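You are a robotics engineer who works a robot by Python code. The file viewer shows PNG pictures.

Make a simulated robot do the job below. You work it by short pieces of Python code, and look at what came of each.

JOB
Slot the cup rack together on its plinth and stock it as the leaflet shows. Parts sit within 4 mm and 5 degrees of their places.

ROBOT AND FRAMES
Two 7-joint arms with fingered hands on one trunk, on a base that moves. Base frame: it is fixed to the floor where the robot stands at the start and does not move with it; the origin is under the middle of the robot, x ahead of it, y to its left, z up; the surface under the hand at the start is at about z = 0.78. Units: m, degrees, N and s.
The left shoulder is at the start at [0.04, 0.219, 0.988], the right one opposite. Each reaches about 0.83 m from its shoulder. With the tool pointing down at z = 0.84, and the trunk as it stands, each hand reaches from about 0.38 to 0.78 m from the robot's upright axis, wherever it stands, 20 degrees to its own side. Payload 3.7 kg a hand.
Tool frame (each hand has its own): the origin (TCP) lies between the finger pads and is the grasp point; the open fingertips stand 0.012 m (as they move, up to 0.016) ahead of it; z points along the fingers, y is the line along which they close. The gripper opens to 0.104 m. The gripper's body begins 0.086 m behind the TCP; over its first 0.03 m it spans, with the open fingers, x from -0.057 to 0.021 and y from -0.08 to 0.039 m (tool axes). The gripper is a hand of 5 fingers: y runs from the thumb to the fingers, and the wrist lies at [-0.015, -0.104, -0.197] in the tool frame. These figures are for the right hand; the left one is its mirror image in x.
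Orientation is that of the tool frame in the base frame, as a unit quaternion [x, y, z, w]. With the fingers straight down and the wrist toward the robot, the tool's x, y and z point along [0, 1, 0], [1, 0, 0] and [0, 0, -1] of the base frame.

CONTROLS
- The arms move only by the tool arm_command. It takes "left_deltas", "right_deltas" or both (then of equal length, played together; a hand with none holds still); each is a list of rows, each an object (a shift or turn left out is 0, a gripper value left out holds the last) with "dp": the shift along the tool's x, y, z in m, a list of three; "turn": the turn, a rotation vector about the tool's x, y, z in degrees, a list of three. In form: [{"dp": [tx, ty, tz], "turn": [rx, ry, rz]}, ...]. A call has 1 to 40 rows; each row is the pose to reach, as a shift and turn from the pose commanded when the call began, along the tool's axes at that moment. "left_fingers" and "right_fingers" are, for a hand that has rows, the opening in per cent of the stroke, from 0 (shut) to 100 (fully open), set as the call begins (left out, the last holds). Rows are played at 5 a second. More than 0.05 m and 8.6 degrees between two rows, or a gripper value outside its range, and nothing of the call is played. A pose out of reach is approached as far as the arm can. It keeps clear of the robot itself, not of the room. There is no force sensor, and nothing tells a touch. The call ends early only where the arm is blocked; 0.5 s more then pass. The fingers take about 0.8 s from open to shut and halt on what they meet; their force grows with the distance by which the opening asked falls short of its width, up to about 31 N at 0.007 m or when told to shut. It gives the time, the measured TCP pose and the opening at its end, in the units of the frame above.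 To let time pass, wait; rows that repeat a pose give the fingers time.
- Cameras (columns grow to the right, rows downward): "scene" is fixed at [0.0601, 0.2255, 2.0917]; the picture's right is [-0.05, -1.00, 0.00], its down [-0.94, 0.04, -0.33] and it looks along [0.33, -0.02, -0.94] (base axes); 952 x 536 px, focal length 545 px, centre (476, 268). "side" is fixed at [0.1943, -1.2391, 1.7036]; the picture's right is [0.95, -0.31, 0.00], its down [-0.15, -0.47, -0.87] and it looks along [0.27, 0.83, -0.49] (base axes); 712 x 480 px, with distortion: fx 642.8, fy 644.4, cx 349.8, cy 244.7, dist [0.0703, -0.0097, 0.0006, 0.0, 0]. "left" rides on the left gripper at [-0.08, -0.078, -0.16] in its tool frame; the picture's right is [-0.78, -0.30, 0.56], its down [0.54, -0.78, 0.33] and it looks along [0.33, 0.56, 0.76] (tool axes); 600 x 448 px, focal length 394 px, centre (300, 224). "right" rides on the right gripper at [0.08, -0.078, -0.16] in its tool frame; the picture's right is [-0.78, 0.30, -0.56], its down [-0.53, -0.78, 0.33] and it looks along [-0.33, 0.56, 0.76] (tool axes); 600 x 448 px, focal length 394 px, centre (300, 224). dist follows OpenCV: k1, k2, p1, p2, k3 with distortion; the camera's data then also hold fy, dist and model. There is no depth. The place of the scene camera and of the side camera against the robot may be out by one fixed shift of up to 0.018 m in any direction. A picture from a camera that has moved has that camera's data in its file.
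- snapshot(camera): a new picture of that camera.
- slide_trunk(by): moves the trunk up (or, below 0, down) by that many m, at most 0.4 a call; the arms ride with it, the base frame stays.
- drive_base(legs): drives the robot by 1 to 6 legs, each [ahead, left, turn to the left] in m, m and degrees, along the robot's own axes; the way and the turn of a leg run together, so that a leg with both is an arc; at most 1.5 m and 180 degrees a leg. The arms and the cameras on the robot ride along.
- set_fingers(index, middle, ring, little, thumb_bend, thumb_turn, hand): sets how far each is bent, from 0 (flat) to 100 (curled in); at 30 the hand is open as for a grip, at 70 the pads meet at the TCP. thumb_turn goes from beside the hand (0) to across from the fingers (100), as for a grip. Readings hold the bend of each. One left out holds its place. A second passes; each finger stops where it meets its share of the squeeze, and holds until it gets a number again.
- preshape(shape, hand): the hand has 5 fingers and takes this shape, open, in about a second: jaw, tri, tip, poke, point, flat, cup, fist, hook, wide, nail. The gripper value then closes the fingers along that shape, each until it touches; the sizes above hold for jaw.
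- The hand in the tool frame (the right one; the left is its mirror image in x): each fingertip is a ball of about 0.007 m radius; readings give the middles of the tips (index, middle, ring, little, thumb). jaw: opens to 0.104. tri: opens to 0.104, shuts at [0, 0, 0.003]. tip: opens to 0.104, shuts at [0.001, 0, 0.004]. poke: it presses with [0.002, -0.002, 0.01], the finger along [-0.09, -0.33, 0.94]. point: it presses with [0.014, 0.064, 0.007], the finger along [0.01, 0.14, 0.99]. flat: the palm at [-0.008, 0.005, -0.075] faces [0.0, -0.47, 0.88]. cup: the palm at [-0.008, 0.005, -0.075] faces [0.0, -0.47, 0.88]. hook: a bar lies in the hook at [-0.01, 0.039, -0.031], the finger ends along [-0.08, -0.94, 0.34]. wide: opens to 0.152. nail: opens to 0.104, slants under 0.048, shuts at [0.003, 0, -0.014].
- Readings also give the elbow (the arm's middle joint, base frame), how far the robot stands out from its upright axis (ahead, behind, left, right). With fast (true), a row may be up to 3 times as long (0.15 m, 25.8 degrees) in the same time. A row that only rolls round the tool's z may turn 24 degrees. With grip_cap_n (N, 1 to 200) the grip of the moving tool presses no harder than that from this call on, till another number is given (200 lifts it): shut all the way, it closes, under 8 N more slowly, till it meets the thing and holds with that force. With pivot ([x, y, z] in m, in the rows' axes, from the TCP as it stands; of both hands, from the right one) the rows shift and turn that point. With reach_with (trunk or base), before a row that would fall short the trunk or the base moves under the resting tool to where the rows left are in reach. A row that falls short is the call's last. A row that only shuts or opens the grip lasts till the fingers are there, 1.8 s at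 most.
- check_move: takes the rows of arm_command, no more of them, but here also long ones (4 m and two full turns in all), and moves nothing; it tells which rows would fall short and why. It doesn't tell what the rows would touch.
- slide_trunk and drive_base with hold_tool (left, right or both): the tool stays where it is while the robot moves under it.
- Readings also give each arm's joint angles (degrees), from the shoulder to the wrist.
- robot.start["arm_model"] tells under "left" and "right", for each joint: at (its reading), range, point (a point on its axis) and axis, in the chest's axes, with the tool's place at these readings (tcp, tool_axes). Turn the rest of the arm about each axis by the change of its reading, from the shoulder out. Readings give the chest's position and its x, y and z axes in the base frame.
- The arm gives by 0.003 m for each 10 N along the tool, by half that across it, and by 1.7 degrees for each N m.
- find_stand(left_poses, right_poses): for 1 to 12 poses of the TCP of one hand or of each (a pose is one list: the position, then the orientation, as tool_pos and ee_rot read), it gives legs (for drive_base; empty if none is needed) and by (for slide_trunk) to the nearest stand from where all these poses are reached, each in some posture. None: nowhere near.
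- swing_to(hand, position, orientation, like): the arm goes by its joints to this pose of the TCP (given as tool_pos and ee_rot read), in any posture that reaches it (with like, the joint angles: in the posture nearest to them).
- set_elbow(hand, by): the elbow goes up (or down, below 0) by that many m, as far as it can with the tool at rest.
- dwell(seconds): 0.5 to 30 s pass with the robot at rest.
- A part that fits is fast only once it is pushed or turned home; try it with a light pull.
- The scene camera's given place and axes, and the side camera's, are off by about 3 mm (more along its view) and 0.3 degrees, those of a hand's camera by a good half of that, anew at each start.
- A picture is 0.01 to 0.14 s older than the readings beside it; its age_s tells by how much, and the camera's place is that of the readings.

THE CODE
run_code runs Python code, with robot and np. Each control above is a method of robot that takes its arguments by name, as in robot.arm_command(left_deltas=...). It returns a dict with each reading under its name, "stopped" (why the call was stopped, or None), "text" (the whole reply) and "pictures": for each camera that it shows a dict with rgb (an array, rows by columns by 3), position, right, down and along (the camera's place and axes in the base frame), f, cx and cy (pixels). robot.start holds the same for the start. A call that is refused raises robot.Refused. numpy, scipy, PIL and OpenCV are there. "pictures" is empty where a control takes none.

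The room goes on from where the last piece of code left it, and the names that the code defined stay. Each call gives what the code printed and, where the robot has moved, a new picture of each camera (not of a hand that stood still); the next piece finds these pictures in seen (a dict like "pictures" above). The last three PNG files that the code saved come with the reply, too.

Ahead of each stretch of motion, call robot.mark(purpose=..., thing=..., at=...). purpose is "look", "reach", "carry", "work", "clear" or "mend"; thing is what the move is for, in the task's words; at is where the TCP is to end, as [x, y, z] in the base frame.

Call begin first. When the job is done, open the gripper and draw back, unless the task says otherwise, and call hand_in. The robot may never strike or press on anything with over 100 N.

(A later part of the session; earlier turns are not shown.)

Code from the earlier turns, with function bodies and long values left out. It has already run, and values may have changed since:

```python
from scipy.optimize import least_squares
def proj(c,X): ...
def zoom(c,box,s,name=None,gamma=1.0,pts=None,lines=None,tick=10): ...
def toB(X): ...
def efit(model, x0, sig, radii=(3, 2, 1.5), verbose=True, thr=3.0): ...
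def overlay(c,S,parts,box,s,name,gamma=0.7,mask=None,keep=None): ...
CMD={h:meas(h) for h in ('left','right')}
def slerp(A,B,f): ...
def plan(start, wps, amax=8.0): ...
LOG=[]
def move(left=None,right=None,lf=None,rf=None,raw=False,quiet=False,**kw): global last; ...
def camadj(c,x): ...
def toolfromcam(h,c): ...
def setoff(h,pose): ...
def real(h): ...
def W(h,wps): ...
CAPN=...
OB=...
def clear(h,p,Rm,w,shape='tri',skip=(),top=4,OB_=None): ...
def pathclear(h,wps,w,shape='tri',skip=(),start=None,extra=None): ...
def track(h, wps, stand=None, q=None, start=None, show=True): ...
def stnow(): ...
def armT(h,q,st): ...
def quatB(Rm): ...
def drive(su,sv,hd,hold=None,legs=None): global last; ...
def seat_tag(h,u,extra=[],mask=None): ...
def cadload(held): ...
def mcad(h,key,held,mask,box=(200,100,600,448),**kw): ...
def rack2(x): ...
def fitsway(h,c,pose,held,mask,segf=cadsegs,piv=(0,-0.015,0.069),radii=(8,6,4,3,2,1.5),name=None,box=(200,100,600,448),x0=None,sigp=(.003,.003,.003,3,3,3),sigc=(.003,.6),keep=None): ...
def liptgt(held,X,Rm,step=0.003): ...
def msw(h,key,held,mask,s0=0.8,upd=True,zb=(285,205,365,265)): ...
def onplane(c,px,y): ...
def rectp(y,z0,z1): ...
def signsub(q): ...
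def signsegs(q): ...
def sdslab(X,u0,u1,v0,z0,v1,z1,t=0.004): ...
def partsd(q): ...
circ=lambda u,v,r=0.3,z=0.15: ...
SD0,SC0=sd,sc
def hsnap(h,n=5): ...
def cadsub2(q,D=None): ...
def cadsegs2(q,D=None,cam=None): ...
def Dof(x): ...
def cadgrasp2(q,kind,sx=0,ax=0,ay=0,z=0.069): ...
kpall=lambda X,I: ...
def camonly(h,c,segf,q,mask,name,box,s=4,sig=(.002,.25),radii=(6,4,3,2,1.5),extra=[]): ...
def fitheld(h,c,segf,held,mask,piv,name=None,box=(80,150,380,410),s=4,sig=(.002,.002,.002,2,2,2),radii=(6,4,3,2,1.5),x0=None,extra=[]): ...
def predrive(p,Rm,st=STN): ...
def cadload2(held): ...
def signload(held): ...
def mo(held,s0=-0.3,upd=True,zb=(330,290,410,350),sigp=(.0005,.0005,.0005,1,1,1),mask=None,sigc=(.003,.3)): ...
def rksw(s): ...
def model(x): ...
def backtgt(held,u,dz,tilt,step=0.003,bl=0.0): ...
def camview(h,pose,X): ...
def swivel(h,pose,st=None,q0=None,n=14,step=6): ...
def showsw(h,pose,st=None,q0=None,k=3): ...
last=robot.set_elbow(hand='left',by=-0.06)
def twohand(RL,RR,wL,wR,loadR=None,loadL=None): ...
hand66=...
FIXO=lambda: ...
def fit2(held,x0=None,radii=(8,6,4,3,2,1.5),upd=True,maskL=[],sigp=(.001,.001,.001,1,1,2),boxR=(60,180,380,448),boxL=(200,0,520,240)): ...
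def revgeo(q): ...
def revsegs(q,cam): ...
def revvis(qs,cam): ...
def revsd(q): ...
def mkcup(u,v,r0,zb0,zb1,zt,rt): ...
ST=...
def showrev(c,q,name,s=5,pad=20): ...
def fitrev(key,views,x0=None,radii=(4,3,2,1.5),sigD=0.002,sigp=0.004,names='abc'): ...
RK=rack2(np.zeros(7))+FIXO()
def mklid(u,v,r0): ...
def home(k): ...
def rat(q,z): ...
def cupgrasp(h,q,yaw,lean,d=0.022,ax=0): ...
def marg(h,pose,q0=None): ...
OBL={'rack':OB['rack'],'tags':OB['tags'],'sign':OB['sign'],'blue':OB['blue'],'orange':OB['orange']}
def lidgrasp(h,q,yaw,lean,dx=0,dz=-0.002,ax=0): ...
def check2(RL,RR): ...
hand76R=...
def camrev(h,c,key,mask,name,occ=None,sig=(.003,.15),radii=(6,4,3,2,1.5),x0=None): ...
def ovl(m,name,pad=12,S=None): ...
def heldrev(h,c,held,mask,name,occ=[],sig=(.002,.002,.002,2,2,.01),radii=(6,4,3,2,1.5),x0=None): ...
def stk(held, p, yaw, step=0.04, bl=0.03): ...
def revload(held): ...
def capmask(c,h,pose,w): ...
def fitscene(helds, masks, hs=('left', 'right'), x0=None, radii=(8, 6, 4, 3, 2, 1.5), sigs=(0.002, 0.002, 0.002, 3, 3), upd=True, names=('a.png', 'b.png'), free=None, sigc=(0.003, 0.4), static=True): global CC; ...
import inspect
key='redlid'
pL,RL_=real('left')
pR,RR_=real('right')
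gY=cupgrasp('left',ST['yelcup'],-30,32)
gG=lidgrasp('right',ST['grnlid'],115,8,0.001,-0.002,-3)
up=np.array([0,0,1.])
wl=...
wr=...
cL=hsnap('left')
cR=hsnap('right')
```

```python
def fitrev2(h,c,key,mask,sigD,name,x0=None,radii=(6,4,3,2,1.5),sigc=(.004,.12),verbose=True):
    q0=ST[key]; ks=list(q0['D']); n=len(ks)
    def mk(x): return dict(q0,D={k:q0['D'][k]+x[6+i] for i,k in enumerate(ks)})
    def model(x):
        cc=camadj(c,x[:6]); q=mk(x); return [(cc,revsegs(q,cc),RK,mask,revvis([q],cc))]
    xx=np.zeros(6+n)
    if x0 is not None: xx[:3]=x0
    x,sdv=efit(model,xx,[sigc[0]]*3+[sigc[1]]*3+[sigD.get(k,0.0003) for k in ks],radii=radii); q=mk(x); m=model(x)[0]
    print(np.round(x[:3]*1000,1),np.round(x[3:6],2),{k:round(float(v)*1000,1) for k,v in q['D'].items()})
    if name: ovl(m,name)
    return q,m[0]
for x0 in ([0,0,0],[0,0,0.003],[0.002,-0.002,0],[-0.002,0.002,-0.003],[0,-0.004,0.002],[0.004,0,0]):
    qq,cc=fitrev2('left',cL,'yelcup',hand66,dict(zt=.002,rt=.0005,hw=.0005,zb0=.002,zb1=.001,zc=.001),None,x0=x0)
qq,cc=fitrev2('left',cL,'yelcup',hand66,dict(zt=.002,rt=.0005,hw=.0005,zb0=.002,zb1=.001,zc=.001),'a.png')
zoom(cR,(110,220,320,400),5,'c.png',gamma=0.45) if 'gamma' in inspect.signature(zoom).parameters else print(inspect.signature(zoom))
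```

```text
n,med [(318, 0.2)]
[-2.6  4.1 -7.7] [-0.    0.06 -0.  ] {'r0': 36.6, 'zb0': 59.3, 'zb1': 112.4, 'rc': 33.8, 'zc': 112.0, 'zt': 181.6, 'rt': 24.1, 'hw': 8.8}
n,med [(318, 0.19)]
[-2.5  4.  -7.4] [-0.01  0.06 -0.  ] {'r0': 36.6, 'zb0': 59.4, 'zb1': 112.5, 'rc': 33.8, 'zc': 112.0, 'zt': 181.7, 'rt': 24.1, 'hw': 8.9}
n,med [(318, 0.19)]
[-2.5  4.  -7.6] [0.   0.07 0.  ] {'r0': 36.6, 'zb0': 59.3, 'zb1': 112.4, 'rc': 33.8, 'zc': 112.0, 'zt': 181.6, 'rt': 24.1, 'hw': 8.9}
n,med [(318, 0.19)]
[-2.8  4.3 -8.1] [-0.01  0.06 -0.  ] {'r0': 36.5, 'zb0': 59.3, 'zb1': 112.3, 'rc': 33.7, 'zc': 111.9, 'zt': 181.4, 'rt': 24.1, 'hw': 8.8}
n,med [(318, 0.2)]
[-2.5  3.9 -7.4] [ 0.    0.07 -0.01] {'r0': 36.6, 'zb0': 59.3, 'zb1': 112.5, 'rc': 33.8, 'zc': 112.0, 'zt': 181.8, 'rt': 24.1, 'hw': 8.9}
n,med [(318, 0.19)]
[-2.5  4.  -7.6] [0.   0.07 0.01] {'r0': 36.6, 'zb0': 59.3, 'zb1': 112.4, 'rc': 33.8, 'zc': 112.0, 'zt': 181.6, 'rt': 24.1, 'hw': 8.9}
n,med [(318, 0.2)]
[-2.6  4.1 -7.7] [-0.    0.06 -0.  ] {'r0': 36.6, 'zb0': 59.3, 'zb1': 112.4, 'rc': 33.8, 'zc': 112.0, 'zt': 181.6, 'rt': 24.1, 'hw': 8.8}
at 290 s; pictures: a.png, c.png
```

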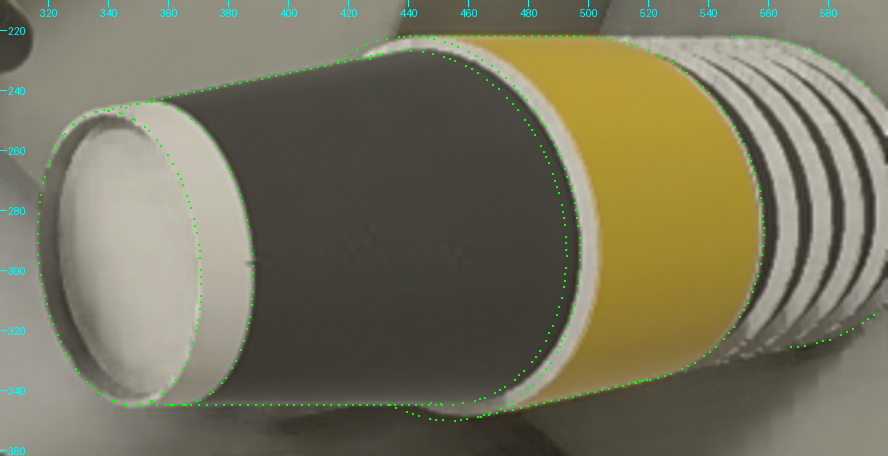

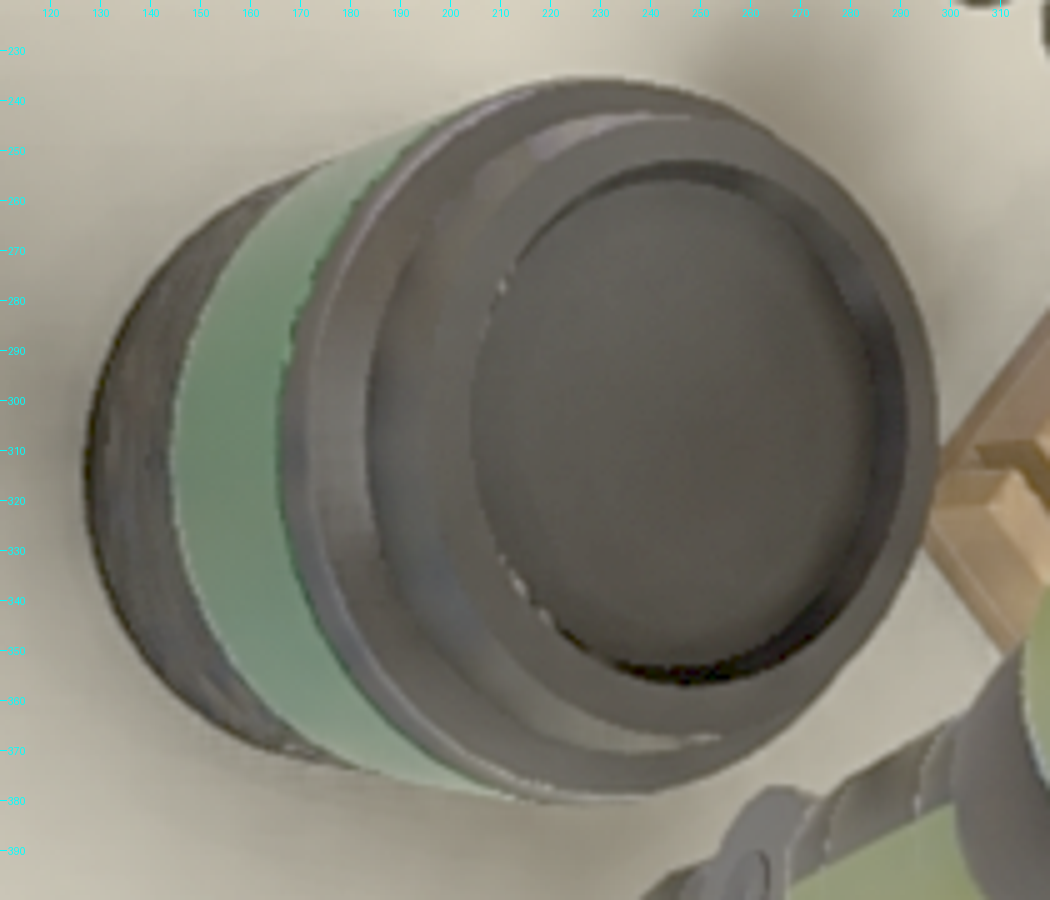

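```python
def ringpx(c,q,r,z,n=720):
    a=np.linspace(0,2*np.pi,n); return np.array(proj(c,toB(np.c_[r*np.cos(a),r*np.sin(a),np.full(n,z)]@q['R'].T+q['p'])))
def res(x):
    q=dict(ST['yelcup'],p=ST['yelcup']['p']+[x[0],x[1],0]); zt,rt,hw,zc,rc,zb1,zb0,r0=x[2:10]; c=camadj(cL,np.r_[0,0,x[10],0,0,0])
    T=ringpx(c,q,rt,zt); rw=rt+(rc-rt)*hw/(zt-zc); Wh=ringpx(c,q,rw,zt-hw); C=ringpx(c,q,rc,zc); B1=ringpx(c,q,r0,zb1); B0=ringpx(c,q,r0,zb0)
    e=[T[:,0].min()-316.3,T[:,0].max()-370.8,T[:,1].min()-246.3,T[:,1].max()-346,Wh[:,0].max()-388.5,Wh[:,1].min()-243,C[:,0].max()-497,C[:,1].min()-226.3,B1[:,0].max()-503.3,B1[:,1].min()-222,B1[:,1].max()-348.2,B0[:,0].max()-556.5]
    return np.r_[np.array(e)/0.5,x[0]/0.004,x[1]/0.004,(r0-0.036)/0.0002,(hw-0.0088)/0.0003,(zc-zb1-0.0015)/0.001,x[10]/0.002,(rc-0.0336)/0.0003]
s=least_squares(res,[0,0,0.185,0.0247,0.009,0.112,0.0336,0.1107,0.061,0.036,0],x_scale=0.001)
print(np.round(s.x*1000,1),np.round(s.fun,1)); print(np.round(np.sqrt(np.diag(np.linalg.inv(s.jac.T@s.jac)))*1000,1))
```

```text
[  3.7  -5.3 190.4  24.2   8.8 118.2  33.7 116.7  70.5  36.    0. ] [-0.9  0.7 -0.6 -0.9 -0.   0.5  0.   0.2  0.   0.7  0.3  0.   0.9 -1.3  0.2  0.1  0.1  0.   0.3]
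[0.6 0.9 2.1 0.2 0.2 2.4 0.2 2.4 2.6 0.2 2. ]
at 290 s; pictures: none, as the robot has not moved
```

```python
ST0=dict(ST); 
q=dict(ST['yelcup'],p=ST['yelcup']['p']+[0.0037,-0.0053,0],D=dict(r0=0.036,zb0=0.0705,zb1=0.1167,rc=0.0337,zc=0.1182,zt=0.1904,rt=0.0242,hw=0.0088))
im=[]
for j,qq in enumerate((ST['yelcup'],q)):
    overlay(SC0,revsegs(qq,SC0),[],(222,282,302,346),10,'ab'[j]+'.png',keep=revvis([qq],SC0))
zoom(SC0,(222,282,302,346),12,'c.png',gamma=0.7)
```

```text
at 290 s; pictures: a.png, b.png, c.png
```

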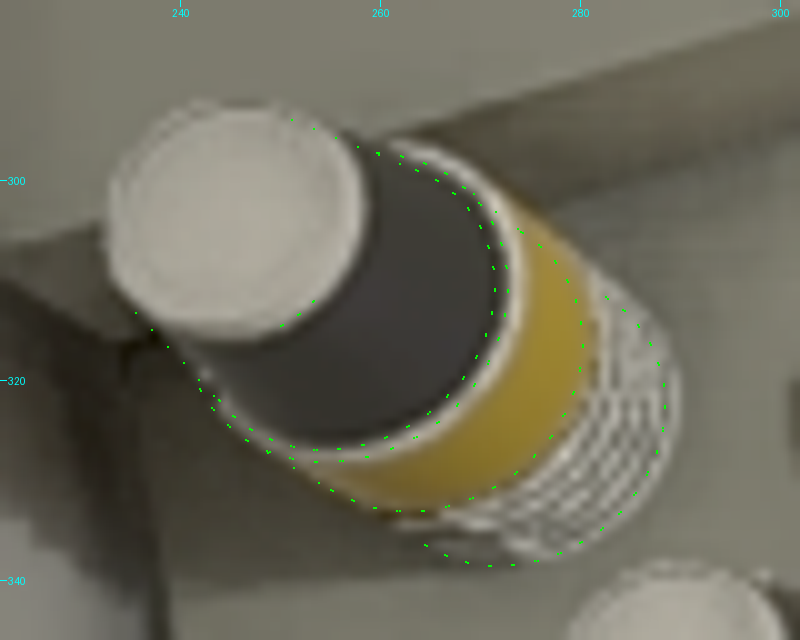

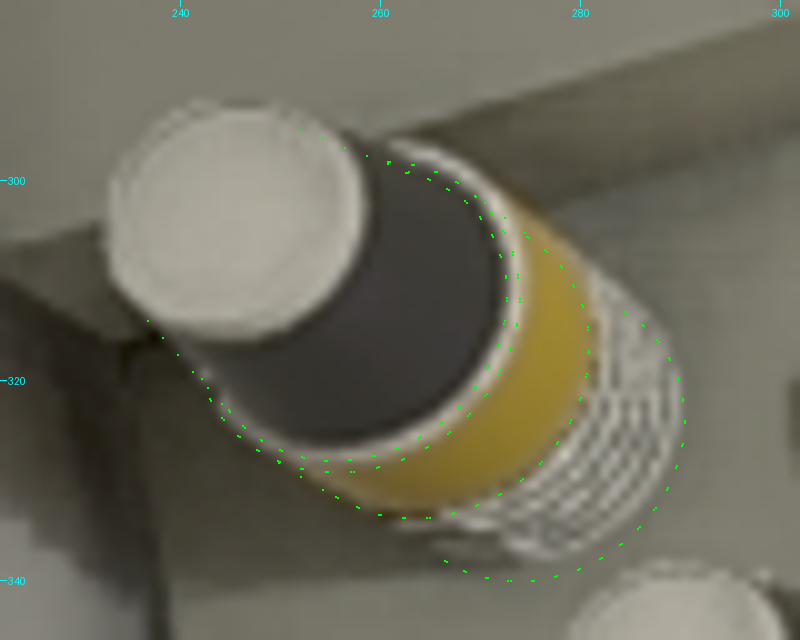

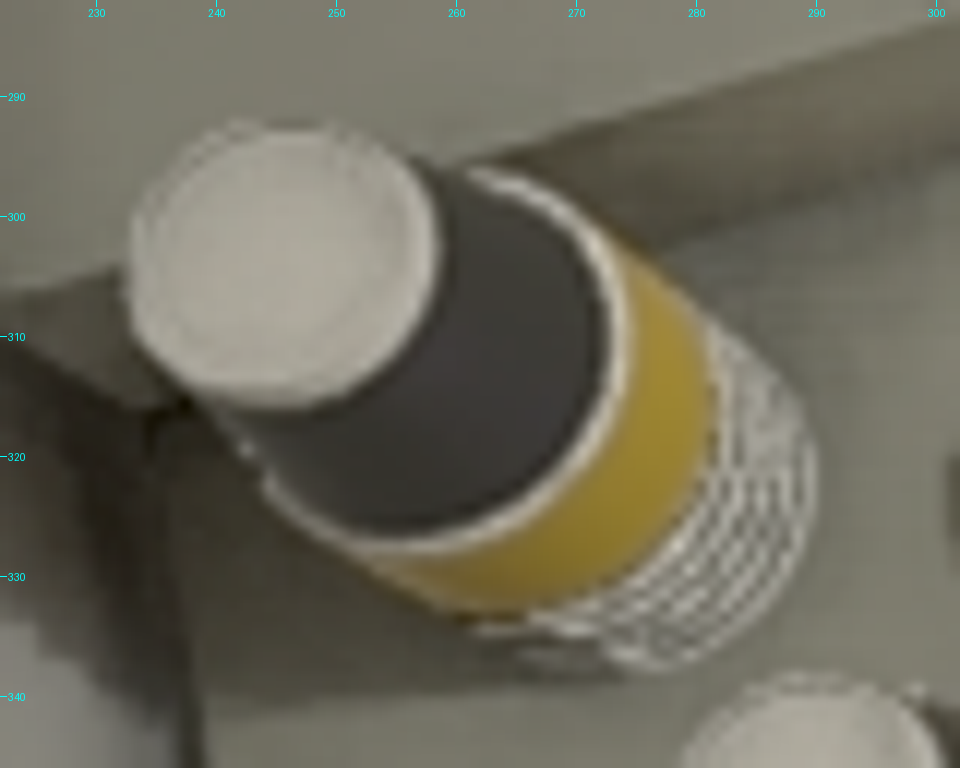

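```python
def res(x):
    q=dict(ST['yelcup'],p=ST['yelcup']['p']+[x[0],x[1],0]); zt,rt,hw,zc,rc,zb1,zb0,r0=x[2:10]; c=camadj(cL,np.r_[0,0,x[10],0,0,0])
    T=ringpx(c,q,rt,zt); rw=rt+(rc-rt)*hw/(zt-zc); Wh=ringpx(c,q,rw,zt-hw); C=ringpx(c,q,rc,zc); B1=ringpx(c,q,r0,zb1); B0=ringpx(c,q,r0,zb0)
    e=[T[:,0].min()-316.3,T[:,0].max()-370.8,T[:,1].min()-246.3,T[:,1].max()-346,Wh[:,0].max()-388.5,Wh[:,1].min()-243,C[:,0].max()-497,C[:,1].min()-226.3,B1[:,0].max()-503.3,B1[:,1].min()-222,B1[:,1].max()-348.2,B0[:,0].max()-556.5]
    return np.r_[np.array(e)/0.5,x[0]/0.006,x[1]/0.006,(zb0-0.0611)/0.0004,(zb1-0.1107)/0.0004,(hw-0.0088)/0.0005,(zc-zb1-0.0015)/0.001,(x[10]+0.002)/0.003]
s=least_squares(res,[0,0,0.185,0.0247,0.009,0.112,0.0336,0.1107,0.061,0.036,0],x_scale=0.001)
print(np.round(s.x*1000,1),np.round(s.fun,1)); print(np.round(np.sqrt(np.diag(np.linalg.inv(s.jac.T@s.jac)))*1000,1))
x=s.x; q=dict(ST['yelcup'],p=ST['yelcup']['p']+[x[0],x[1],0],D=dict(r0=x[9],zb0=x[8],zb1=x[7],rc=x[6],zc=x[5],zt=x[2],rt=x[3],hw=x[4]))
c=camadj(cL,np.r_[0,0,x[10],0,0,0]); overlay(c,revsegs(q,c),[],(300,205,600,365),4,'a.png',keep=revvis([q],c))
overlay(SC0,revsegs(q,SC0),[],(222,282,302,346),10,'b.png',keep=revvis([q],SC0)); qY=q; zY=x[10]
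```

```text
[ -0.3   0.9 187.   25.3   9.1 111.8  35.3 110.4  61.4  37.6   1.4] [-0.8  0.8 -0.6 -0.8 -0.3  0.5 -0.  -0.1 -0.8  0.7  0.5  0.9 -0.1  0.2  0.7 -0.9  0.6 -0.   1.1]
[1.  1.5 1.1 0.3 0.3 0.7 0.5 0.4 0.4 0.5 2.2]
at 290 s; pictures: a.png, b.png
```

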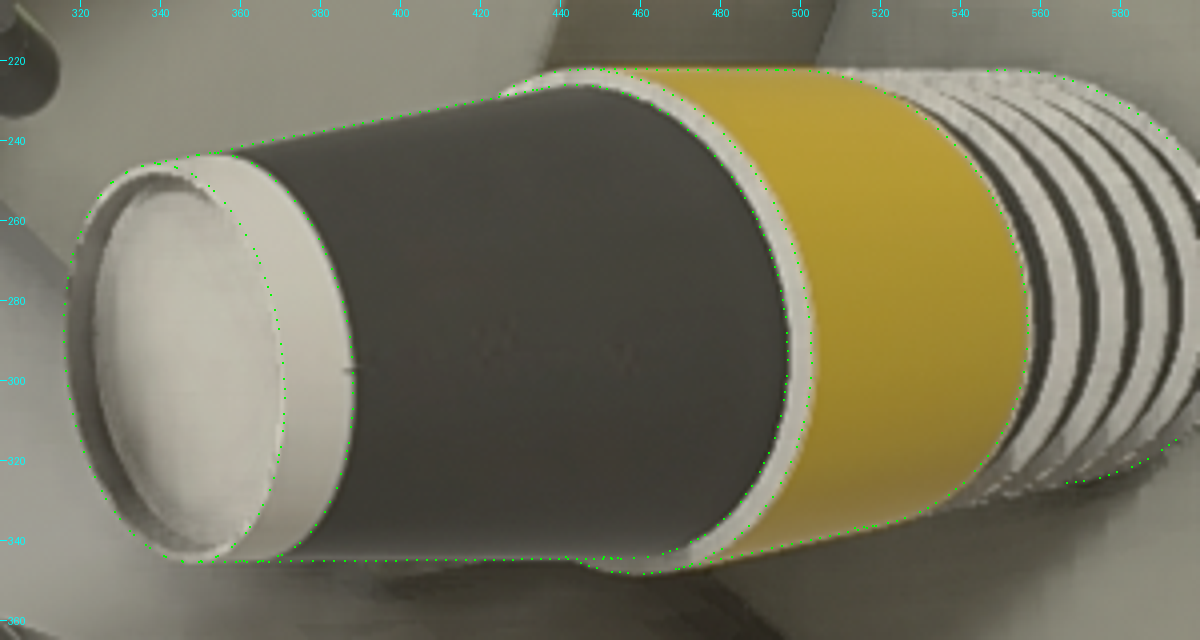

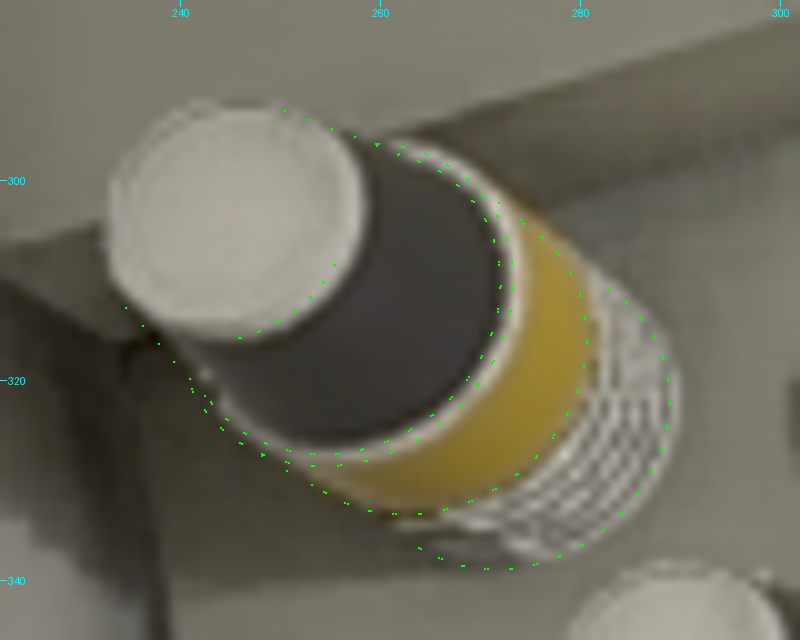

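```python
ST['yelcup']=dict(qY,D={k:float(v) for k,v in qY['D'].items()}); ST['yelcup']['D'].update(zb0=0.0611,zb1=0.1107)
qq,cc=fitrev2('left',cL,'yelcup',hand66,dict(zt=.0015,rt=.0005,hw=.0005,zc=.001,r0=.0005,rc=.0005),'a.png',radii=(2.5,2,1.5),sigc=(.0025,.12))
ST['yelcup']=qq; OB['yelcup']=revsd(qq); setoff('left',toolfromcam('left',cc))
qq,cc=fitrev2('right',cR,'grnlid',hand76R,dict(r0=.001,z1=.002,z2=.002,z3=.003,z4=.002,rd0=.001,rd1=.001,zt=.0015,ri=.001),None,radii=(4,3,2,1.5),sigc=(.003,.12))
overlay(cc,revsegs(qq,cc),[],(110,220,320,400),5,'b.png',keep=revvis([qq],cc),gamma=0.45)
```

```text
n,med [(379, 0.15)]
[-0.   0.5  1.4] [-0.    0.06  0.  ] {'r0': 37.8, 'zb0': 61.0, 'zb1': 110.7, 'rc': 35.2, 'zc': 112.0, 'zt': 187.1, 'rt': 24.9, 'hw': 9.1}
off left [-2.6 -0.7  3.5] [-0.01 -0.04  0.3 ]
n,med [(478, 0.14)]
[-0.1 -1.3  0.1] [ 0.02 -0.2  -0.01] {'r0': 41.9, 'z1': 32.8, 'z2': 63.9, 'z3': 63.9, 'z4': 72.2, 'rd0': 35.8, 'rd1': 33.7, 'zt': 81.7, 'ri': 28.7}
at 290 s; pictures: a.png, b.png
```

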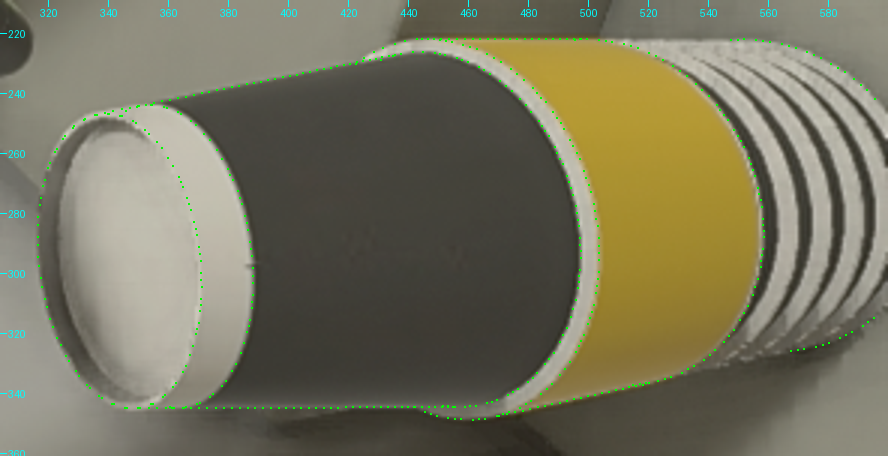

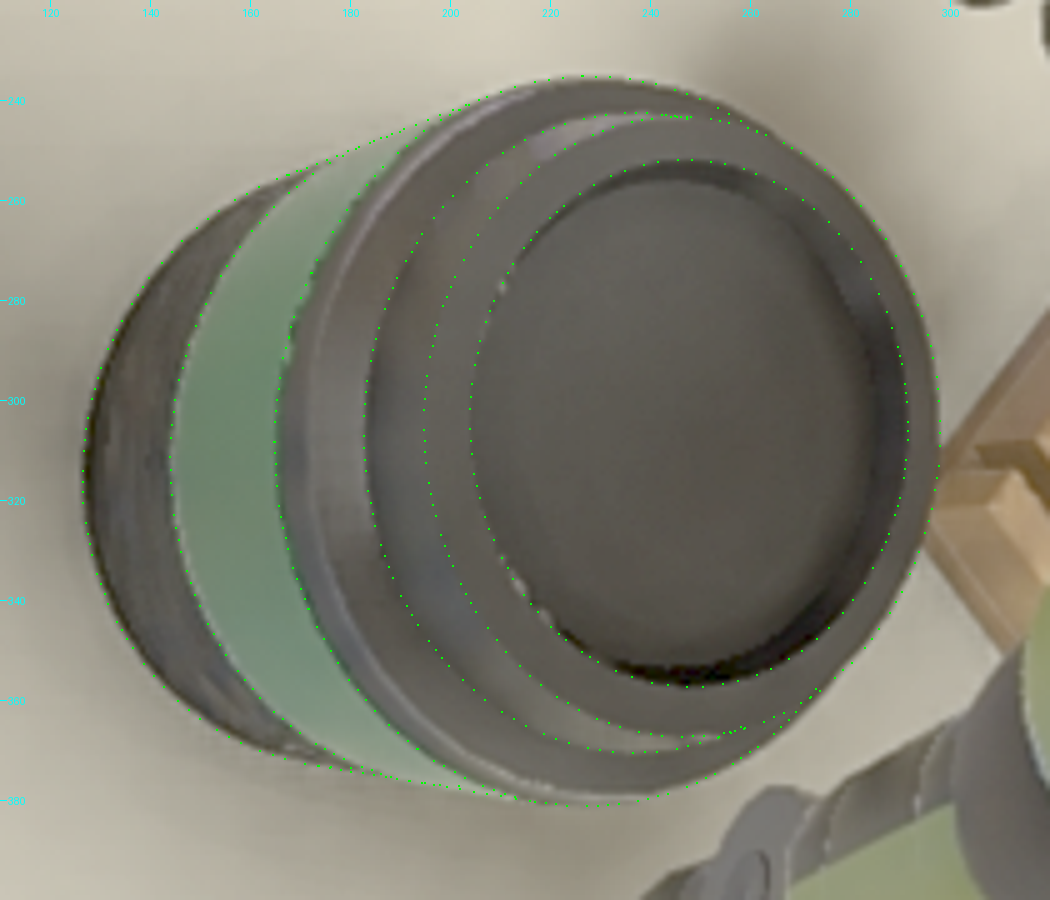

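```python
qq['D']['z3']=0.0665; qq['D']['r0']=0.0417
ST['grnlid']=qq; OB['grnlid']=revsd(qq); setoff('right',toolfromcam('right',cc))
OBL['yelcup']=revsd(home('yelcup')); OBL['redcup']=OB['redcup']; OBL['grncup']=OB['grncup']
print({k:v for k,v in last.items() if 'tip' in k})
def tipsin(h,q,g,w):
    T=np.array([[0.006,0.007+w/2,0.0035],[-0.011,0.007+w/2,0.004],[0,-0.008-w/2,0.0025]]); 
    if h=='left': T[:,0]*=-1
    return np.round(((T@g[1].T+g[0])[:,2]-q['p'][2]-q['D']['zt'])*1000,1)
for yaw in (125,130,135,140):
  for lean in (3,6,9):
    for ax in (-6,-3,0):
        g=lidgrasp('right',home('grnlid'),yaw,lean,0.001,-0.004,ax); print(yaw,lean,ax,tipsin('right',home('grnlid'),g,0.067),clear('right',*g,0.071,top=3,OB_=OBL))
```

```text
off right [-1.7  0.4 -3.4] [-0.08 -0.21  0.23]
{'left_fingertips': [[-0.0092, 0.0418, 0.0038], [0.0094, 0.0423, 0.0032], [0.0244, -0.0074, -0.0552], [0.0355, -0.0091, -0.062], [-0.0009, -0.0428, 0.0033]], 'right_fingertips': [[0.0092, 0.0515, 0.0039], [-0.0091, 0.0518, 0.004], [-0.025, -0.0063, -0.0547], [-0.0358, -0.0084, -0.062], [0.0002, -0.0524, 0.0033]]}
125 3 -6 [-8.5 -8.1  1.4] [(-4.2, 'rack', 'l1'), (5.2, 'grncup', 'wrist'), (12.9, 'tags', 'i3')]
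125 3 -3 [-6.4 -6.  -0.8] [(-2.5, 'rack', 'l1'), (3.2, 'grncup', 'wrist'), (14.1, 'tags', 'i3')]
125 3 0 [-4.3 -3.9 -2.9] [(-3.1, 'rack', 't1'), (1.7, 'grncup', 'wrist'), (15.4, 'tags', 'i3')]
125 6 -6 [-8.7 -7.5  1.4] [(-2.5, 'rack', 'l1'), (11.5, 'grncup', 'wrist'), (13.0, 'tags', 'i3')]
125 6 -3 [-6.6 -5.4 -0.7] [(-2.6, 'rack', 't2'), (9.6, 'grncup', 'wrist'), (14.1, 'tags', 'i3')]
125 6 0 [-4.5 -3.2 -2.9] [(-3.4, 'rack', 't2'), (8.1, 'grncup', 'wrist'), (15.3, 'tags', 'i3')]
125 9 -6 [-9.  -6.8  1.4] [(-2.5, 'rack', 't2'), (13.2, 'tags', 'i3'), (17.9, 'grncup', 'wrist')]
125 9 -3 [-6.9 -4.7 -0.7] [(-3.3, 'rack', 't2'), (14.1, 'tags', 'i3'), (15.9, 'grncup', 'wrist')]
125 9 0 [-4.8 -2.6 -2.9] [(-4.1, 'rack', 't2'), (14.4, 'grncup', 'wrist'), (15.1, 'tags', 'i3')]
130 3 -6 [-8.5 -8.1  1.4] [(-5.0, 'rack', 'l1'), (2.9, 'grncup', 'wrist'), (9.9, 'tags', 'i3')]
130 3 -3 [-6.4 -6.  -0.8] [(-4.1, 'rack', 'l1'), (0.2, 'grncup', 'wrist'), (11.2, 'tags', 'i3')]
130 3 0 [-4.3 -3.9 -2.9] [(-3.0, 'rack', 't1'), (-2.0, 'grncup', 'wrist'), (12.8, 'tags', 'i3')]
130 6 -6 [-8.7 -7.5  1.4] [(-2.2, 'rack', 'l1'), (9.0, 'grncup', 'wrist'), (9.9, 'tags', 'i3')]
130 6 -3 [-6.6 -5.4 -0.7] [(-1.5, 'rack', 'l1'), (6.4, 'grncup', 'wrist'), (11.2, 'tags', 'i3')]
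130 6 0 [-4.5 -3.2 -2.9] [(-3.5, 'rack', 't1'), (4.3, 'grncup', 'wrist'), (12.6, 'tags', 'i3')]
130 9 -6 [-9.  -6.8  1.4] [(-0.3, 'rack', 't2'), (10.0, 'tags', 'i3'), (15.2, 'grncup', 'wrist')]
130 9 -3 [-6.9 -4.7 -0.7] [(-1.0, 'rack', 't2'), (11.1, 'tags', 'i3'), (12.6, 'grncup', 'wrist')]
130 9 0 [-4.8 -2.6 -2.9] [(-3.6, 'rack', 't1'), (10.5, 'grncup', 'wrist'), (12.4, 'tags', 'i3')]
135 3 -6 [-8.5 -8.1  1.4] [(-2.8, 'rack', 'l1'), (0.9, 'grncup', 'wrist'), (7.1, 'tags', 'i3')]
135 3 -3 [-6.4 -6.  -0.8] [(-2.9, 'rack', 'l1'), (-2.5, 'grncup', 'wrist'), (8.8, 'tags', 'i3')]
135 3 0 [-4.3 -3.9 -2.9] [(-5.4, 'grncup', 'wrist'), (-2.8, 'rack', 'l1'), (10.5, 'tags', 'i3')]
135 6 -6 [-8.7 -7.5  1.4] [(-0.0, 'rack', 'l1'), (6.6, 'grncup', 'wrist'), (7.1, 'tags', 'i3')]
135 6 -3 [-6.6 -5.4 -0.7] [(-0.0, 'rack', 'l1'), (3.4, 'grncup', 'wrist'), (8.6, 'tags', 'i3')]
135 6 0 [-4.5 -3.2 -2.9] [(-3.1, 'rack', 't1'), (0.6, 'grncup', 'wrist'), (10.3, 'tags', 'i3')]
135 9 -6 [-9.  -6.8  1.4] [(2.1, 'rack', 't2'), (7.2, 'tags', 'i3'), (12.5, 'grncup', 'wrist')]
135 9 -3 [-6.9 -4.7 -0.7] [(-0.7, 'rack', 't1'), (8.6, 'tags', 'i3'), (9.4, 'grncup', 'wrist')]
135 9 0 [-4.8 -2.6 -2.9] [(-4.1, 'rack', 't1'), (6.7, 'grncup', 'wrist'), (10.1, 'tags', 'i3')]
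140 3 -6 [-8.5 -8.1  1.4] [(-1.2, 'rack', 't2'), (-0.9, 'grncup', 'wrist'), (5.0, 'tags', 'i3')]
140 3 -3 [-6.4 -6.  -0.8] [(-5.0, 'grncup', 'wrist'), (-2.2, 'rack', 't2'), (6.9, 'tags', 'i3')]
140 3 0 [-4.3 -3.9 -2.9] [(-8.6, 'grncup', 'wrist'), (-3.4, 'rack', 't1'), (8.9, 'tags', 'i3')]
140 6 -6 [-8.7 -7.5  1.4] [(-0.4, 'rack', 't2'), (4.5, 'grncup', 'wrist'), (4.9, 'tags', 'i3')]
140 6 -3 [-6.6 -5.4 -0.7] [(-1.5, 'rack', 't2'), (0.6, 'grncup', 'wrist'), (6.7, 'tags', 'i3')]
140 6 0 [-4.5 -3.2 -2.9] [(-2.8, 'grncup', 'wrist'), (-2.5, 'rack', 't2'), (8.6, 'tags', 'i3')]
140 9 -6 [-9.  -6.8  1.4] [(0.4, 'rack', 't2'), (4.9, 'tags', 'i3'), (10.0, 'grncup', 'wrist')]
140 9 -3 [-6.9 -4.7 -0.7] [(-0.8, 'rack', 't2'), (6.3, 'grncup', 'wrist'), (6.5, 'tags', 'i3')]
140 9 0 [-4.8 -2.6 -2.9] [(-3.2, 'rack', 't1'), (3.0, 'grncup', 'wrist'), (8.4, 'tags', 'i3')]
at 290 s; pictures: none, as the robot has not moved
```

```python
for p in RK:
    print({k:(np.round(v,4).tolist() if isinstance(v,np.ndarray) else v) for k,v in p.items()} if isinstance(p,dict) else p)
    print()
```

```text
{'poly': [[-0.1059, 0.0057], [-0.1039, 0.0037], [0.1039, 0.0037], [0.1059, 0.0057], [0.1059, 0.145], [0.0996, 0.145], [0.0976, 0.143], [0.0976, 0.125], [0.0908, 0.125], [0.0908, 0.143], [0.0888, 0.145], [0.0054, 0.145], [0.0034, 0.143], [0.0034, 0.125], [-0.0034, 0.125], [-0.0034, 0.143], [-0.0054, 0.145], [-0.016, 0.145], [-0.06, 0.0756], [-0.0888, 0.0756], [-0.0908, 0.0736], [-0.0908, 0.0556], [-0.0976, 0.0556], [-0.0976, 0.0736], [-0.0996, 0.0756], [-0.1059, 0.0756]], 't': 0.006, 'R': [[1.0, 0.0, 0.0], [0.0, 1.0, 0.0], [0.0, 0.0, 1.0]], 'p': [-0.15, 0.0, 0.7865]}

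{'poly': [[-0.1059, 0.0057], [-0.1039, 0.0037], [0.1039, 0.0037], [0.1059, 0.0057], [0.1059, 0.145], [0.0996, 0.145], [0.0976, 0.143], [0.0976, 0.125], [0.0908, 0.125], [0.0908, 0.143], [0.0888, 0.145], [0.0054, 0.145], [0.0034, 0.143], [0.0034, 0.125], [-0.0034, 0.125], [-0.0034, 0.143], [-0.0054, 0.145], [-0.016, 0.145], [-0.06, 0.0756], [-0.0888, 0.0756], [-0.0908, 0.0736], [-0.0908, 0.0556], [-0.0976, 0.0556], [-0.0976, 0.0736], [-0.0996, 0.0756], [-0.1059, 0.0756]], 't': 0.006, 'R': [[1.0, 0.0, 0.0], [0.0, 1.0, 0.0], [0.0, 0.0, 1.0]], 'p': [-0.05, 0.0, 0.7862]}

{'poly': [[-0.1059, 0.0057], [-0.1039, 0.0037], [0.1039, 0.0037], [0.1059, 0.0057], [0.1059, 0.145], [0.0996, 0.145], [0.0976, 0.143], [0.0976, 0.125], [0.0908, 0.125], [0.0908, 0.143], [0.0888, 0.145], [0.0054, 0.145], [0.0034, 0.143], [0.0034, 0.125], [-0.0034, 0.125], [-0.0034, 0.143], [-0.0054, 0.145], [-0.016, 0.145], [-0.06, 0.0756], [-0.0888, 0.0756], [-0.0908, 0.0736], [-0.0908, 0.0556], [-0.0976, 0.0556], [-0.0976, 0.0736], [-0.0996, 0.0756], [-0.1059, 0.0756]], 't': 0.006, 'R': [[1.0, 0.0, 0.0], [0.0, 1.0, 0.0], [0.0, 0.0, 1.0]], 'p': [0.05, 0.0, 0.7862]}

{'poly': [[-0.1059, 0.0057], [-0.1039, 0.0037], [0.1039, 0.0037], [0.1059, 0.0057], [0.1059, 0.145], [0.0996, 0.145], [0.0976, 0.143], [0.0976, 0.125], [0.0908, 0.125], [0.0908, 0.143], [0.0888, 0.145], [0.0054, 0.145], [0.0034, 0.143], [0.0034, 0.125], [-0.0034, 0.125], [-0.0034, 0.143], [-0.0054, 0.145], [-0.016, 0.145], [-0.06, 0.0756], [-0.0888, 0.0756], [-0.0908, 0.0736], [-0.0908, 0.0556], [-0.0976, 0.0556], [-0.0976, 0.0736], [-0.0996, 0.0756], [-0.1059, 0.0756]], 't': 0.006, 'R': [[1.0, 0.0, 0.0], [0.0, 1.0, 0.0], [0.0, 0.0, 1.0]], 'p': [0.15, 0.0, 0.7862]}

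{'poly': [[-0.1672, 0.0], [-0.1548, 0.0], [-0.1533, 0.0015], [-0.1533, 0.02], [-0.1467, 0.02], [-0.1467, 0.0015], [-0.1452, 0.0], [-0.0548, 0.0], [-0.0533, 0.0015], [-0.0533, 0.02], [-0.0467, 0.02], [-0.0467, 0.0015], [-0.0452, 0.0], [0.0452, 0.0], [0.0467, 0.0015], [0.0467, 0.02], [0.0533, 0.02], [0.0533, 0.0015], [0.0548, 0.0], [0.1452, 0.0], [0.1467, 0.0015], [0.1467, 0.02], [0.1533, 0.02], [0.1533, 0.0015], [0.1548, 0.0], [0.1672, 0.0], [0.1672, 0.04], [-0.1672, 0.04]], 't': 0.006, 'R': [[0.0, -1.0, 0.0], [1.0, 0.0, 0.0], [0.0, 0.0, 1.0]], 'p': [0.0, -0.0942, 0.8208]}

{'poly': [[-0.1672, 0.0], [-0.1548, 0.0], [-0.1533, 0.0015], [-0.1533, 0.02], [-0.1467, 0.02], [-0.1467, 0.0015], [-0.1452, 0.0], [-0.0548, 0.0], [-0.0533, 0.0015], [-0.0533, 0.02], [-0.0467, 0.02], [-0.0467, 0.0015], [-0.0452, 0.0], [0.0452, 0.0], [0.0467, 0.0015], [0.0467, 0.02], [0.0533, 0.02], [0.0533, 0.0015], [0.0548, 0.0], [0.1452, 0.0], [0.1467, 0.0015], [0.1467, 0.02], [0.1533, 0.02], [0.1533, 0.0015], [0.1548, 0.0], [0.1672, 0.0], [0.1672, 0.04], [-0.1672, 0.04]], 't': 0.006, 'R': [[0.0, -1.0, 0.0], [1.0, 0.0, 0.0], [0.0, 0.0, 1.0]], 'p': [0.0, 0.0, 0.8912]}

{'poly': [[-0.1672, 0.0], [-0.1548, 0.0], [-0.1533, 0.0015], [-0.1533, 0.02], [-0.1467, 0.02], [-0.1467, 0.0015], [-0.1452, 0.0], [-0.0548, 0.0], [-0.0533, 0.0015], [-0.0533, 0.02], [-0.0467, 0.02], [-0.0467, 0.0015], [-0.0452, 0.0], [0.0452, 0.0], [0.0467, 0.0015], [0.0467, 0.02], [0.0533, 0.02], [0.0533, 0.0015], [0.0548, 0.0], [0.1452, 0.0], [0.1467, 0.0015], [0.1467, 0.02], [0.1533, 0.02], [0.1533, 0.0015], [0.1548, 0.0], [0.1672, 0.0], [0.1672, 0.04], [-0.1672, 0.04]], 't': 0.006, 'R': [[0.0, -1.0, 0.0], [1.0, 0.0, 0.0], [0.0, 0.0, 1.0]], 'p': [0.0, 0.0942, 0.8912]}

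{'poly': [[-0.0064, 0.0], [-0.0054, 0.0], [-0.0034, 0.003], [-0.0034, 0.023], [0.0034, 0.023], [0.0034, 0.003], [0.0054, 0.0], [0.0064, 0.0], [0.0064, 0.028], [-0.0064, 0.028]], 't': 0.04, 'R': [[1.0, 0.0, 0.0], [0.0, 1.0, 0.0], [0.0, 0.0, 1.0]], 'p': [0.001, -0.0942, 0.8388]}

{'poly': [[-0.0064, 0.0], [-0.0054, 0.0], [-0.0034, 0.003], [-0.0034, 0.023], [0.0034, 0.023], [0.0034, 0.003], [0.0054, 0.0], [0.0064, 0.0], [0.0064, 0.028], [-0.0064, 0.028]], 't': 0.04, 'R': [[1.0, 0.0, 0.0], [0.0, 1.0, 0.0], [0.0, 0.0, 1.0]], 'p': [0.1005, -0.0942, 0.8388]}

{'poly': [[-0.0064, 0.0], [-0.0054, 0.0], [-0.0034, 0.003], [-0.0034, 0.023], [0.0034, 0.023], [0.0034, 0.003], [0.0054, 0.0], [0.0064, 0.0], [0.0064, 0.028], [-0.0064, 0.028]], 't': 0.04, 'R': [[1.0, 0.0, 0.0], [0.0, 1.0, 0.0], [0.0, 0.0, 1.0]], 'p': [-0.1, -0.0942, 0.8388]}

{'poly': [[0.0248, -0.003], [0.024, -0.001], [0.022, -0.0002], [-0.022, -0.0002], [-0.024, -0.001], [-0.0248, -0.003], [-0.0248, -0.039], [-0.024, -0.041], [-0.022, -0.0418], [0.022, -0.0418], [0.024, -0.041], [0.0248, -0.039]], 't': 0.0758, 'R': [[0.0, 0.0, 1.0], [0.0, -1.0, 0.0], [1.0, 0.0, 0.0]], 'p': [-0.1536, 0.0471, 0.8948]}

{'poly': [[-0.003, 0.0743], [0.0068, 0.0743], [0.0068, 0.0563], [0.0095, 0.0528], [0.01, 0.0528], [0.01, 0.0793], [-0.003, 0.0793]], 't': 0.04, 'R': [[0.0, 1.0, 0.0], [-1.0, 0.0, -0.0], [-0.0, 0.0, 1.0]], 'p': [-0.1536, 0.0471, 0.8569]}

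{'poly': [[-0.037, 0.0758], [-0.004, 0.0758], [-0.004, 0.092], [-0.037, 0.092]], 't': 0.041, 'R': [[0.0, 1.0, 0.0], [-1.0, 0.0, -0.0], [-0.0, 0.0, 1.0]], 'p': [-0.1536, 0.0471, 0.8569]}

{'poly': [[0.0248, -0.003], [0.024, -0.001], [0.022, -0.0002], [-0.022, -0.0002], [-0.024, -0.001], [-0.0248, -0.003], [-0.0248, -0.039], [-0.024, -0.041], [-0.022, -0.0418], [0.022, -0.0418], [0.024, -0.041], [0.0248, -0.039]], 't': 0.0758, 'R': [[0.0, 0.0, -1.0], [0.0, 1.0, 0.0], [1.0, 0.0, 0.0]], 'p': [0.1536, 0.0471, 0.8948]}

{'poly': [[-0.003, 0.0743], [0.0068, 0.0743], [0.0068, 0.0563], [0.0095, 0.0528], [0.01, 0.0528], [0.01, 0.0793], [-0.003, 0.0793]], 't': 0.04, 'R': [[0.0, -1.0, 0.0], [1.0, 0.0, 0.0], [0.0, 0.0, 1.0]], 'p': [0.1536, 0.0471, 0.8569]}

{'poly': [[-0.037, 0.0758], [-0.004, 0.0758], [-0.004, 0.092], [-0.037, 0.092]], 't': 0.041, 'R': [[0.0, -1.0, 0.0], [1.0, 0.0, 0.0], [0.0, 0.0, 1.0]], 'p': [0.1536, 0.0471, 0.8569]}
at 290 s; pictures: none, as the robot has not moved
```

```python
print(len(LOG)); print(LOG[-1][:2500])
import re
seenb=set()
for t in LOG:
    for m in re.finditer(r'(left|right)[_ ]finger[_ ]bend[^\[]*\[([^\]]*)\]',t):
        b=tuple(int(round(float(a)/10)) for a in m.group(2).split(','))
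        if b not in seenb: seenb.add(b); print(m.group(1),m.group(2))
print(CAPN)
```

```text
134
t: 289.8
left_tool_pos: [0.3994, 0.7057, 0.9829]
left_ee_rot: [0.755, 0.594, 0.217, -0.17]
left_gripper_width: 0.0709
left_shape: tri
left_bend: [43.0, 43.0, 95.0, 96.0, 43.0, 99.0]
left_fingertips: [[-0.0092, 0.0418, 0.0038], [0.0094, 0.0423, 0.0032], [0.0244, -0.0074, -0.0552], [0.0355, -0.0091, -0.062], [-0.0009, -0.0428, 0.0033]]
left_joint angles: [65.2, 23.0, -35.0, 43.6, 42.2, -52.0, -46.8]
left_elbow: [0.0107, 0.5156, 1.1247]
right_tool_pos: [0.4095, -0.0814, 0.9008]
right_ee_rot: [-0.35, 0.934, 0.0, 0.075]
right_gripper_width: 0.0922
right_shape: tri
right_bend: [35.0, 35.0, 95.0, 96.0, 35.0, 98.0]
right_fingertips: [[0.0092, 0.0515, 0.0039], [-0.0091, 0.0518, 0.004], [-0.025, -0.0063, -0.0547], [-0.0358, -0.0084, -0.062], [0.0002, -0.0524, 0.0033]]
right_joint angles: [62.4, 74.5, -79.4, 87.3, 119.8, -70.7, -105.6]
right_elbow: [0.2283, -0.3231, 1.1916]
left joints allow a turn about the tool's z of: [20.0, -100.0]
right joints allow a turn about the tool's z of: [60.0, -110.0]
trunk travel left (down, up): [-0.472, -0.001]
robot x, y, heading: [-0.1247, 0.0806, 27.0]
stands out: [0.805, 0.286, 0.404, 0.579]
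chest position: [-0.121, 0.079, 1.2349]
chest axes: [[0.8923, 0.4515, -0.003], [-0.4515, 0.8923, 0.0009], [0.0031, 0.0005, 1.0]]
['i1', 'i2', 'i3', 'm1', 'm2', 'm3', 'r1', 'r2', 'r3', 'l1', 'l2', 'l3', 't1', 't2', 't3', 'palm', 'palm', 'palm', 'wrist', 'cam', 'camarm']
at 290 s; pictures: none, as the robot has not moved
```

```python
import json
seenb={}
for t in LOG:
    d={}
    for l in t.split('\n'):
        if ': ' in l: k,v=l.split(': ',1); d[k]=v
    for h in ('left','right'):
        if h+'_shape' in d:
            key=(h,d[h+'_shape'],round(float(d[h+'_gripper_width'])/0.006))
            if key not in seenb: seenb[key]=(d[h+'_gripper_width'],d[h+'_bend'],d[h+'_fingertips'])
for k in sorted(seenb): print(k[:2],*seenb[k])
print(robot.start['text'][:200] if 'text' in robot.start else '')
print([k for k in robot.start.keys()])
```

```text
('left', 'jaw') 0.0013 [70.0, 70.0, 70.0, 71.0, 69.0, 100.0] [[-0.0066, 0.0058, 0.0042], [0.0112, 0.0054, 0.0031], [0.0278, 0.0058, 0.001], [0.0431, 0.0062, -0.0121], [-0.0007, -0.0086, 0.0027]]
('left', 'jaw') 0.0178 [64.0, 63.0, 64.0, 63.0, 63.0, 100.0] [[-0.0062, 0.0151, 0.0043], [0.011, 0.0158, 0.0033], [0.0271, 0.0159, 0.0004], [0.0428, 0.0178, -0.0126], [0.0002, -0.016, 0.0033]]
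('left', 'tri') 0.0 [68.0, 70.0, 96.0, 98.0, 70.0, 100.0] [[-0.0092, 0.0074, 0.0058], [0.0109, 0.0077, 0.0042], [0.0256, -0.0078, -0.0574], [0.0362, -0.0084, -0.0641], [0.0004, -0.0081, 0.0032]]
('left', 'tri') 0.007 [69.0, 69.0, 95.0, 96.0, 66.0, 100.0] [[-0.0076, 0.0078, 0.0041], [0.009, 0.0095, 0.004], [0.025, -0.0076, -0.0549], [0.0368, -0.0089, -0.0621], [0.0001, -0.0118, 0.0031]]
('left', 'tri') 0.0149 [63.0, 64.0, 95.0, 96.0, 65.0, 100.0] [[-0.0083, 0.0145, 0.0044], [0.0093, 0.0157, 0.0037], [0.0245, -0.0071, -0.0546], [0.0366, -0.0077, -0.0625], [0.0008, -0.0158, 0.0035]]
('left', 'tri') 0.0196 [63.0, 63.0, 96.0, 97.0, 63.0, 100.0] [[-0.0081, 0.0152, 0.0041], [0.0088, 0.0158, 0.0039], [0.0252, -0.0071, -0.0566], [0.037, -0.0078, -0.0632], [0.0007, -0.0175, 0.0023]]
('left', 'tri') 0.0214 [62.0, 63.0, 99.0, 99.0, 62.0, 100.0] [[-0.0083, 0.0191, 0.0023], [0.0093, 0.0157, 0.004], [0.0253, -0.0057, -0.0615], [0.0365, -0.0083, -0.0656], [-0.0001, -0.018, 0.0034]]
('left', 'tri') 0.0413 [53.0, 54.0, 95.0, 96.0, 54.0, 100.0] [[-0.0088, 0.028, 0.0041], [0.0071, 0.028, 0.0036], [0.0252, -0.0062, -0.0542], [0.0362, -0.0097, -0.0622], [0.0005, -0.0296, 0.0026]]
('left', 'tri') 0.0484 [53.0, 53.0, 95.0, 97.0, 50.0, 100.0] [[-0.009, 0.0305, 0.0047], [0.0093, 0.0301, 0.003], [0.0243, -0.0071, -0.0557], [0.0357, -0.0081, -0.0622], [0.0006, -0.034, 0.0034]]
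('left', 'tri') 0.062 [46.0, 46.0, 95.0, 96.0, 46.0, 100.0] [[-0.0074, 0.0381, 0.0036], [0.0089, 0.0375, 0.0041], [0.0252, -0.0062, -0.0542], [0.0362, -0.0097, -0.0622], [-0.0006, -0.0391, 0.0033]]
('left', 'tri') 0.0651 [45.0, 45.0, 95.0, 96.0, 45.0, 99.0] [[-0.0074, 0.039, 0.004], [0.0089, 0.0397, 0.0037], [0.0252, -0.0062, -0.0542], [0.0362, -0.0097, -0.0622], [-0.0001, -0.04, 0.0025]]
('left', 'tri') 0.0717 [43.0, 43.0, 97.0, 97.0, 42.0, 99.0] [[-0.0092, 0.042, 0.0039], [0.0093, 0.0406, 0.0038], [0.0247, -0.0068, -0.0585], [0.0361, -0.0078, -0.0631], [-0.0003, -0.0421, 0.0031]]
('right', 'jaw') 0.1035 [30.0, 30.0, 30.0, 30.0, 30.0, 97.0] [[0.0064, 0.0575, 0.0031], [-0.0106, 0.0598, 0.0038], [-0.0279, 0.0584, -0.0005], [-0.0426, 0.0573, -0.0187], [0.0001, -0.0593, 0.0024]]
('right', 'tri') 0.0 [69.0, 69.0, 96.0, 97.0, 70.0, 100.0] [[0.0086, 0.0079, 0.0032], [-0.0087, 0.0085, 0.0036], [-0.0255, -0.007, -0.0562], [-0.0367, -0.0084, -0.0627], [-0.0005, -0.0071, 0.0029]]
('right', 'tri') 0.008 [67.0, 67.0, 100.0, 100.0, 67.0, 100.0] [[0.0076, 0.0117, 0.0039], [-0.0087, 0.011, 0.0029], [-0.0247, -0.0049, -0.0642], [-0.0369, -0.0066, -0.0693], [-0.0007, -0.0129, 0.0038]]
('right', 'tri') 0.0097 [66.0, 66.0, 97.0, 98.0, 66.0, 100.0] [[0.0092, 0.0124, 0.0046], [-0.0098, 0.0121, 0.0041], [-0.0244, -0.0083, -0.0581], [-0.0354, -0.0081, -0.0636], [-0.0005, -0.0116, 0.0027]]
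('right', 'tri') 0.0216 [61.0, 62.0, 95.0, 96.0, 62.0, 100.0] [[0.0086, 0.0179, 0.0036], [-0.0078, 0.018, 0.0033], [-0.0252, -0.008, -0.0557], [-0.0362, -0.0076, -0.061], [0.0003, -0.0197, 0.0032]]
('right', 'tri') 0.0282 [60.0, 60.0, 95.0, 96.0, 59.0, 100.0] [[0.0087, 0.0203, 0.0039], [-0.0091, 0.0191, 0.0041], [-0.0251, -0.0078, -0.0551], [-0.0365, -0.0074, -0.0617], [-0.0001, -0.024, 0.0027]]
('right', 'tri') 0.0568 [47.0, 48.0, 96.0, 97.0, 49.0, 100.0] [[0.0093, 0.0366, 0.0044], [-0.009, 0.0352, 0.0043], [-0.0249, -0.0068, -0.0568], [-0.0361, -0.0083, -0.0624], [-0.0002, -0.0362, 0.0032]]
('right', 'tri') 0.0794 [39.0, 40.0, 95.0, 96.0, 40.0, 99.0] [[0.0074, 0.0466, 0.0047], [-0.0088, 0.0453, 0.0036], [-0.0244, -0.0072, -0.0557], [-0.0361, -0.008, -0.0616], [-0.0002, -0.0482, 0.0026]]
('right', 'tri') 0.0922 [35.0, 35.0, 95.0, 96.0, 35.0, 98.0] [[0.0092, 0.0515, 0.0039], [-0.0091, 0.0518, 0.004], [-0.025, -0.0063, -0.0547], [-0.0358, -0.0084, -0.062], [0.0002, -0.0524, 0.0033]]
t: 0.0
left_tool_pos: [0.2725, 0.3814, 1.0192]
left_ee_rot: [0.708, 0.707, -0.001, 0.0]
left_gripper_width: 0.1034
left_shape: jaw
left_bend: [30.0, 30.0, 30.0, 30.0, 30.0, 97.0]
left_fingertips: [[-0
['stopped', 'text', 't', 'left_tool_pos', 'left_ee_rot', 'left_gripper_width', 'left_shape', 'left_bend', 'left_fingertips', 'left_joint angles', 'left_elbow', 'right_tool_pos', 'right_ee_rot', 'right_gripper_width', 'right_shape', 'right_bend', 'right_fingertips', 'right_joint angles', 'right_elbow', 'trunk travel left (down, up)', 'robot x, y, heading', 'stands out', 'chest position', 'chest axes', 'pictures', 'arm_model']
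at 290 s; pictures: none, as the robot has not moved
```

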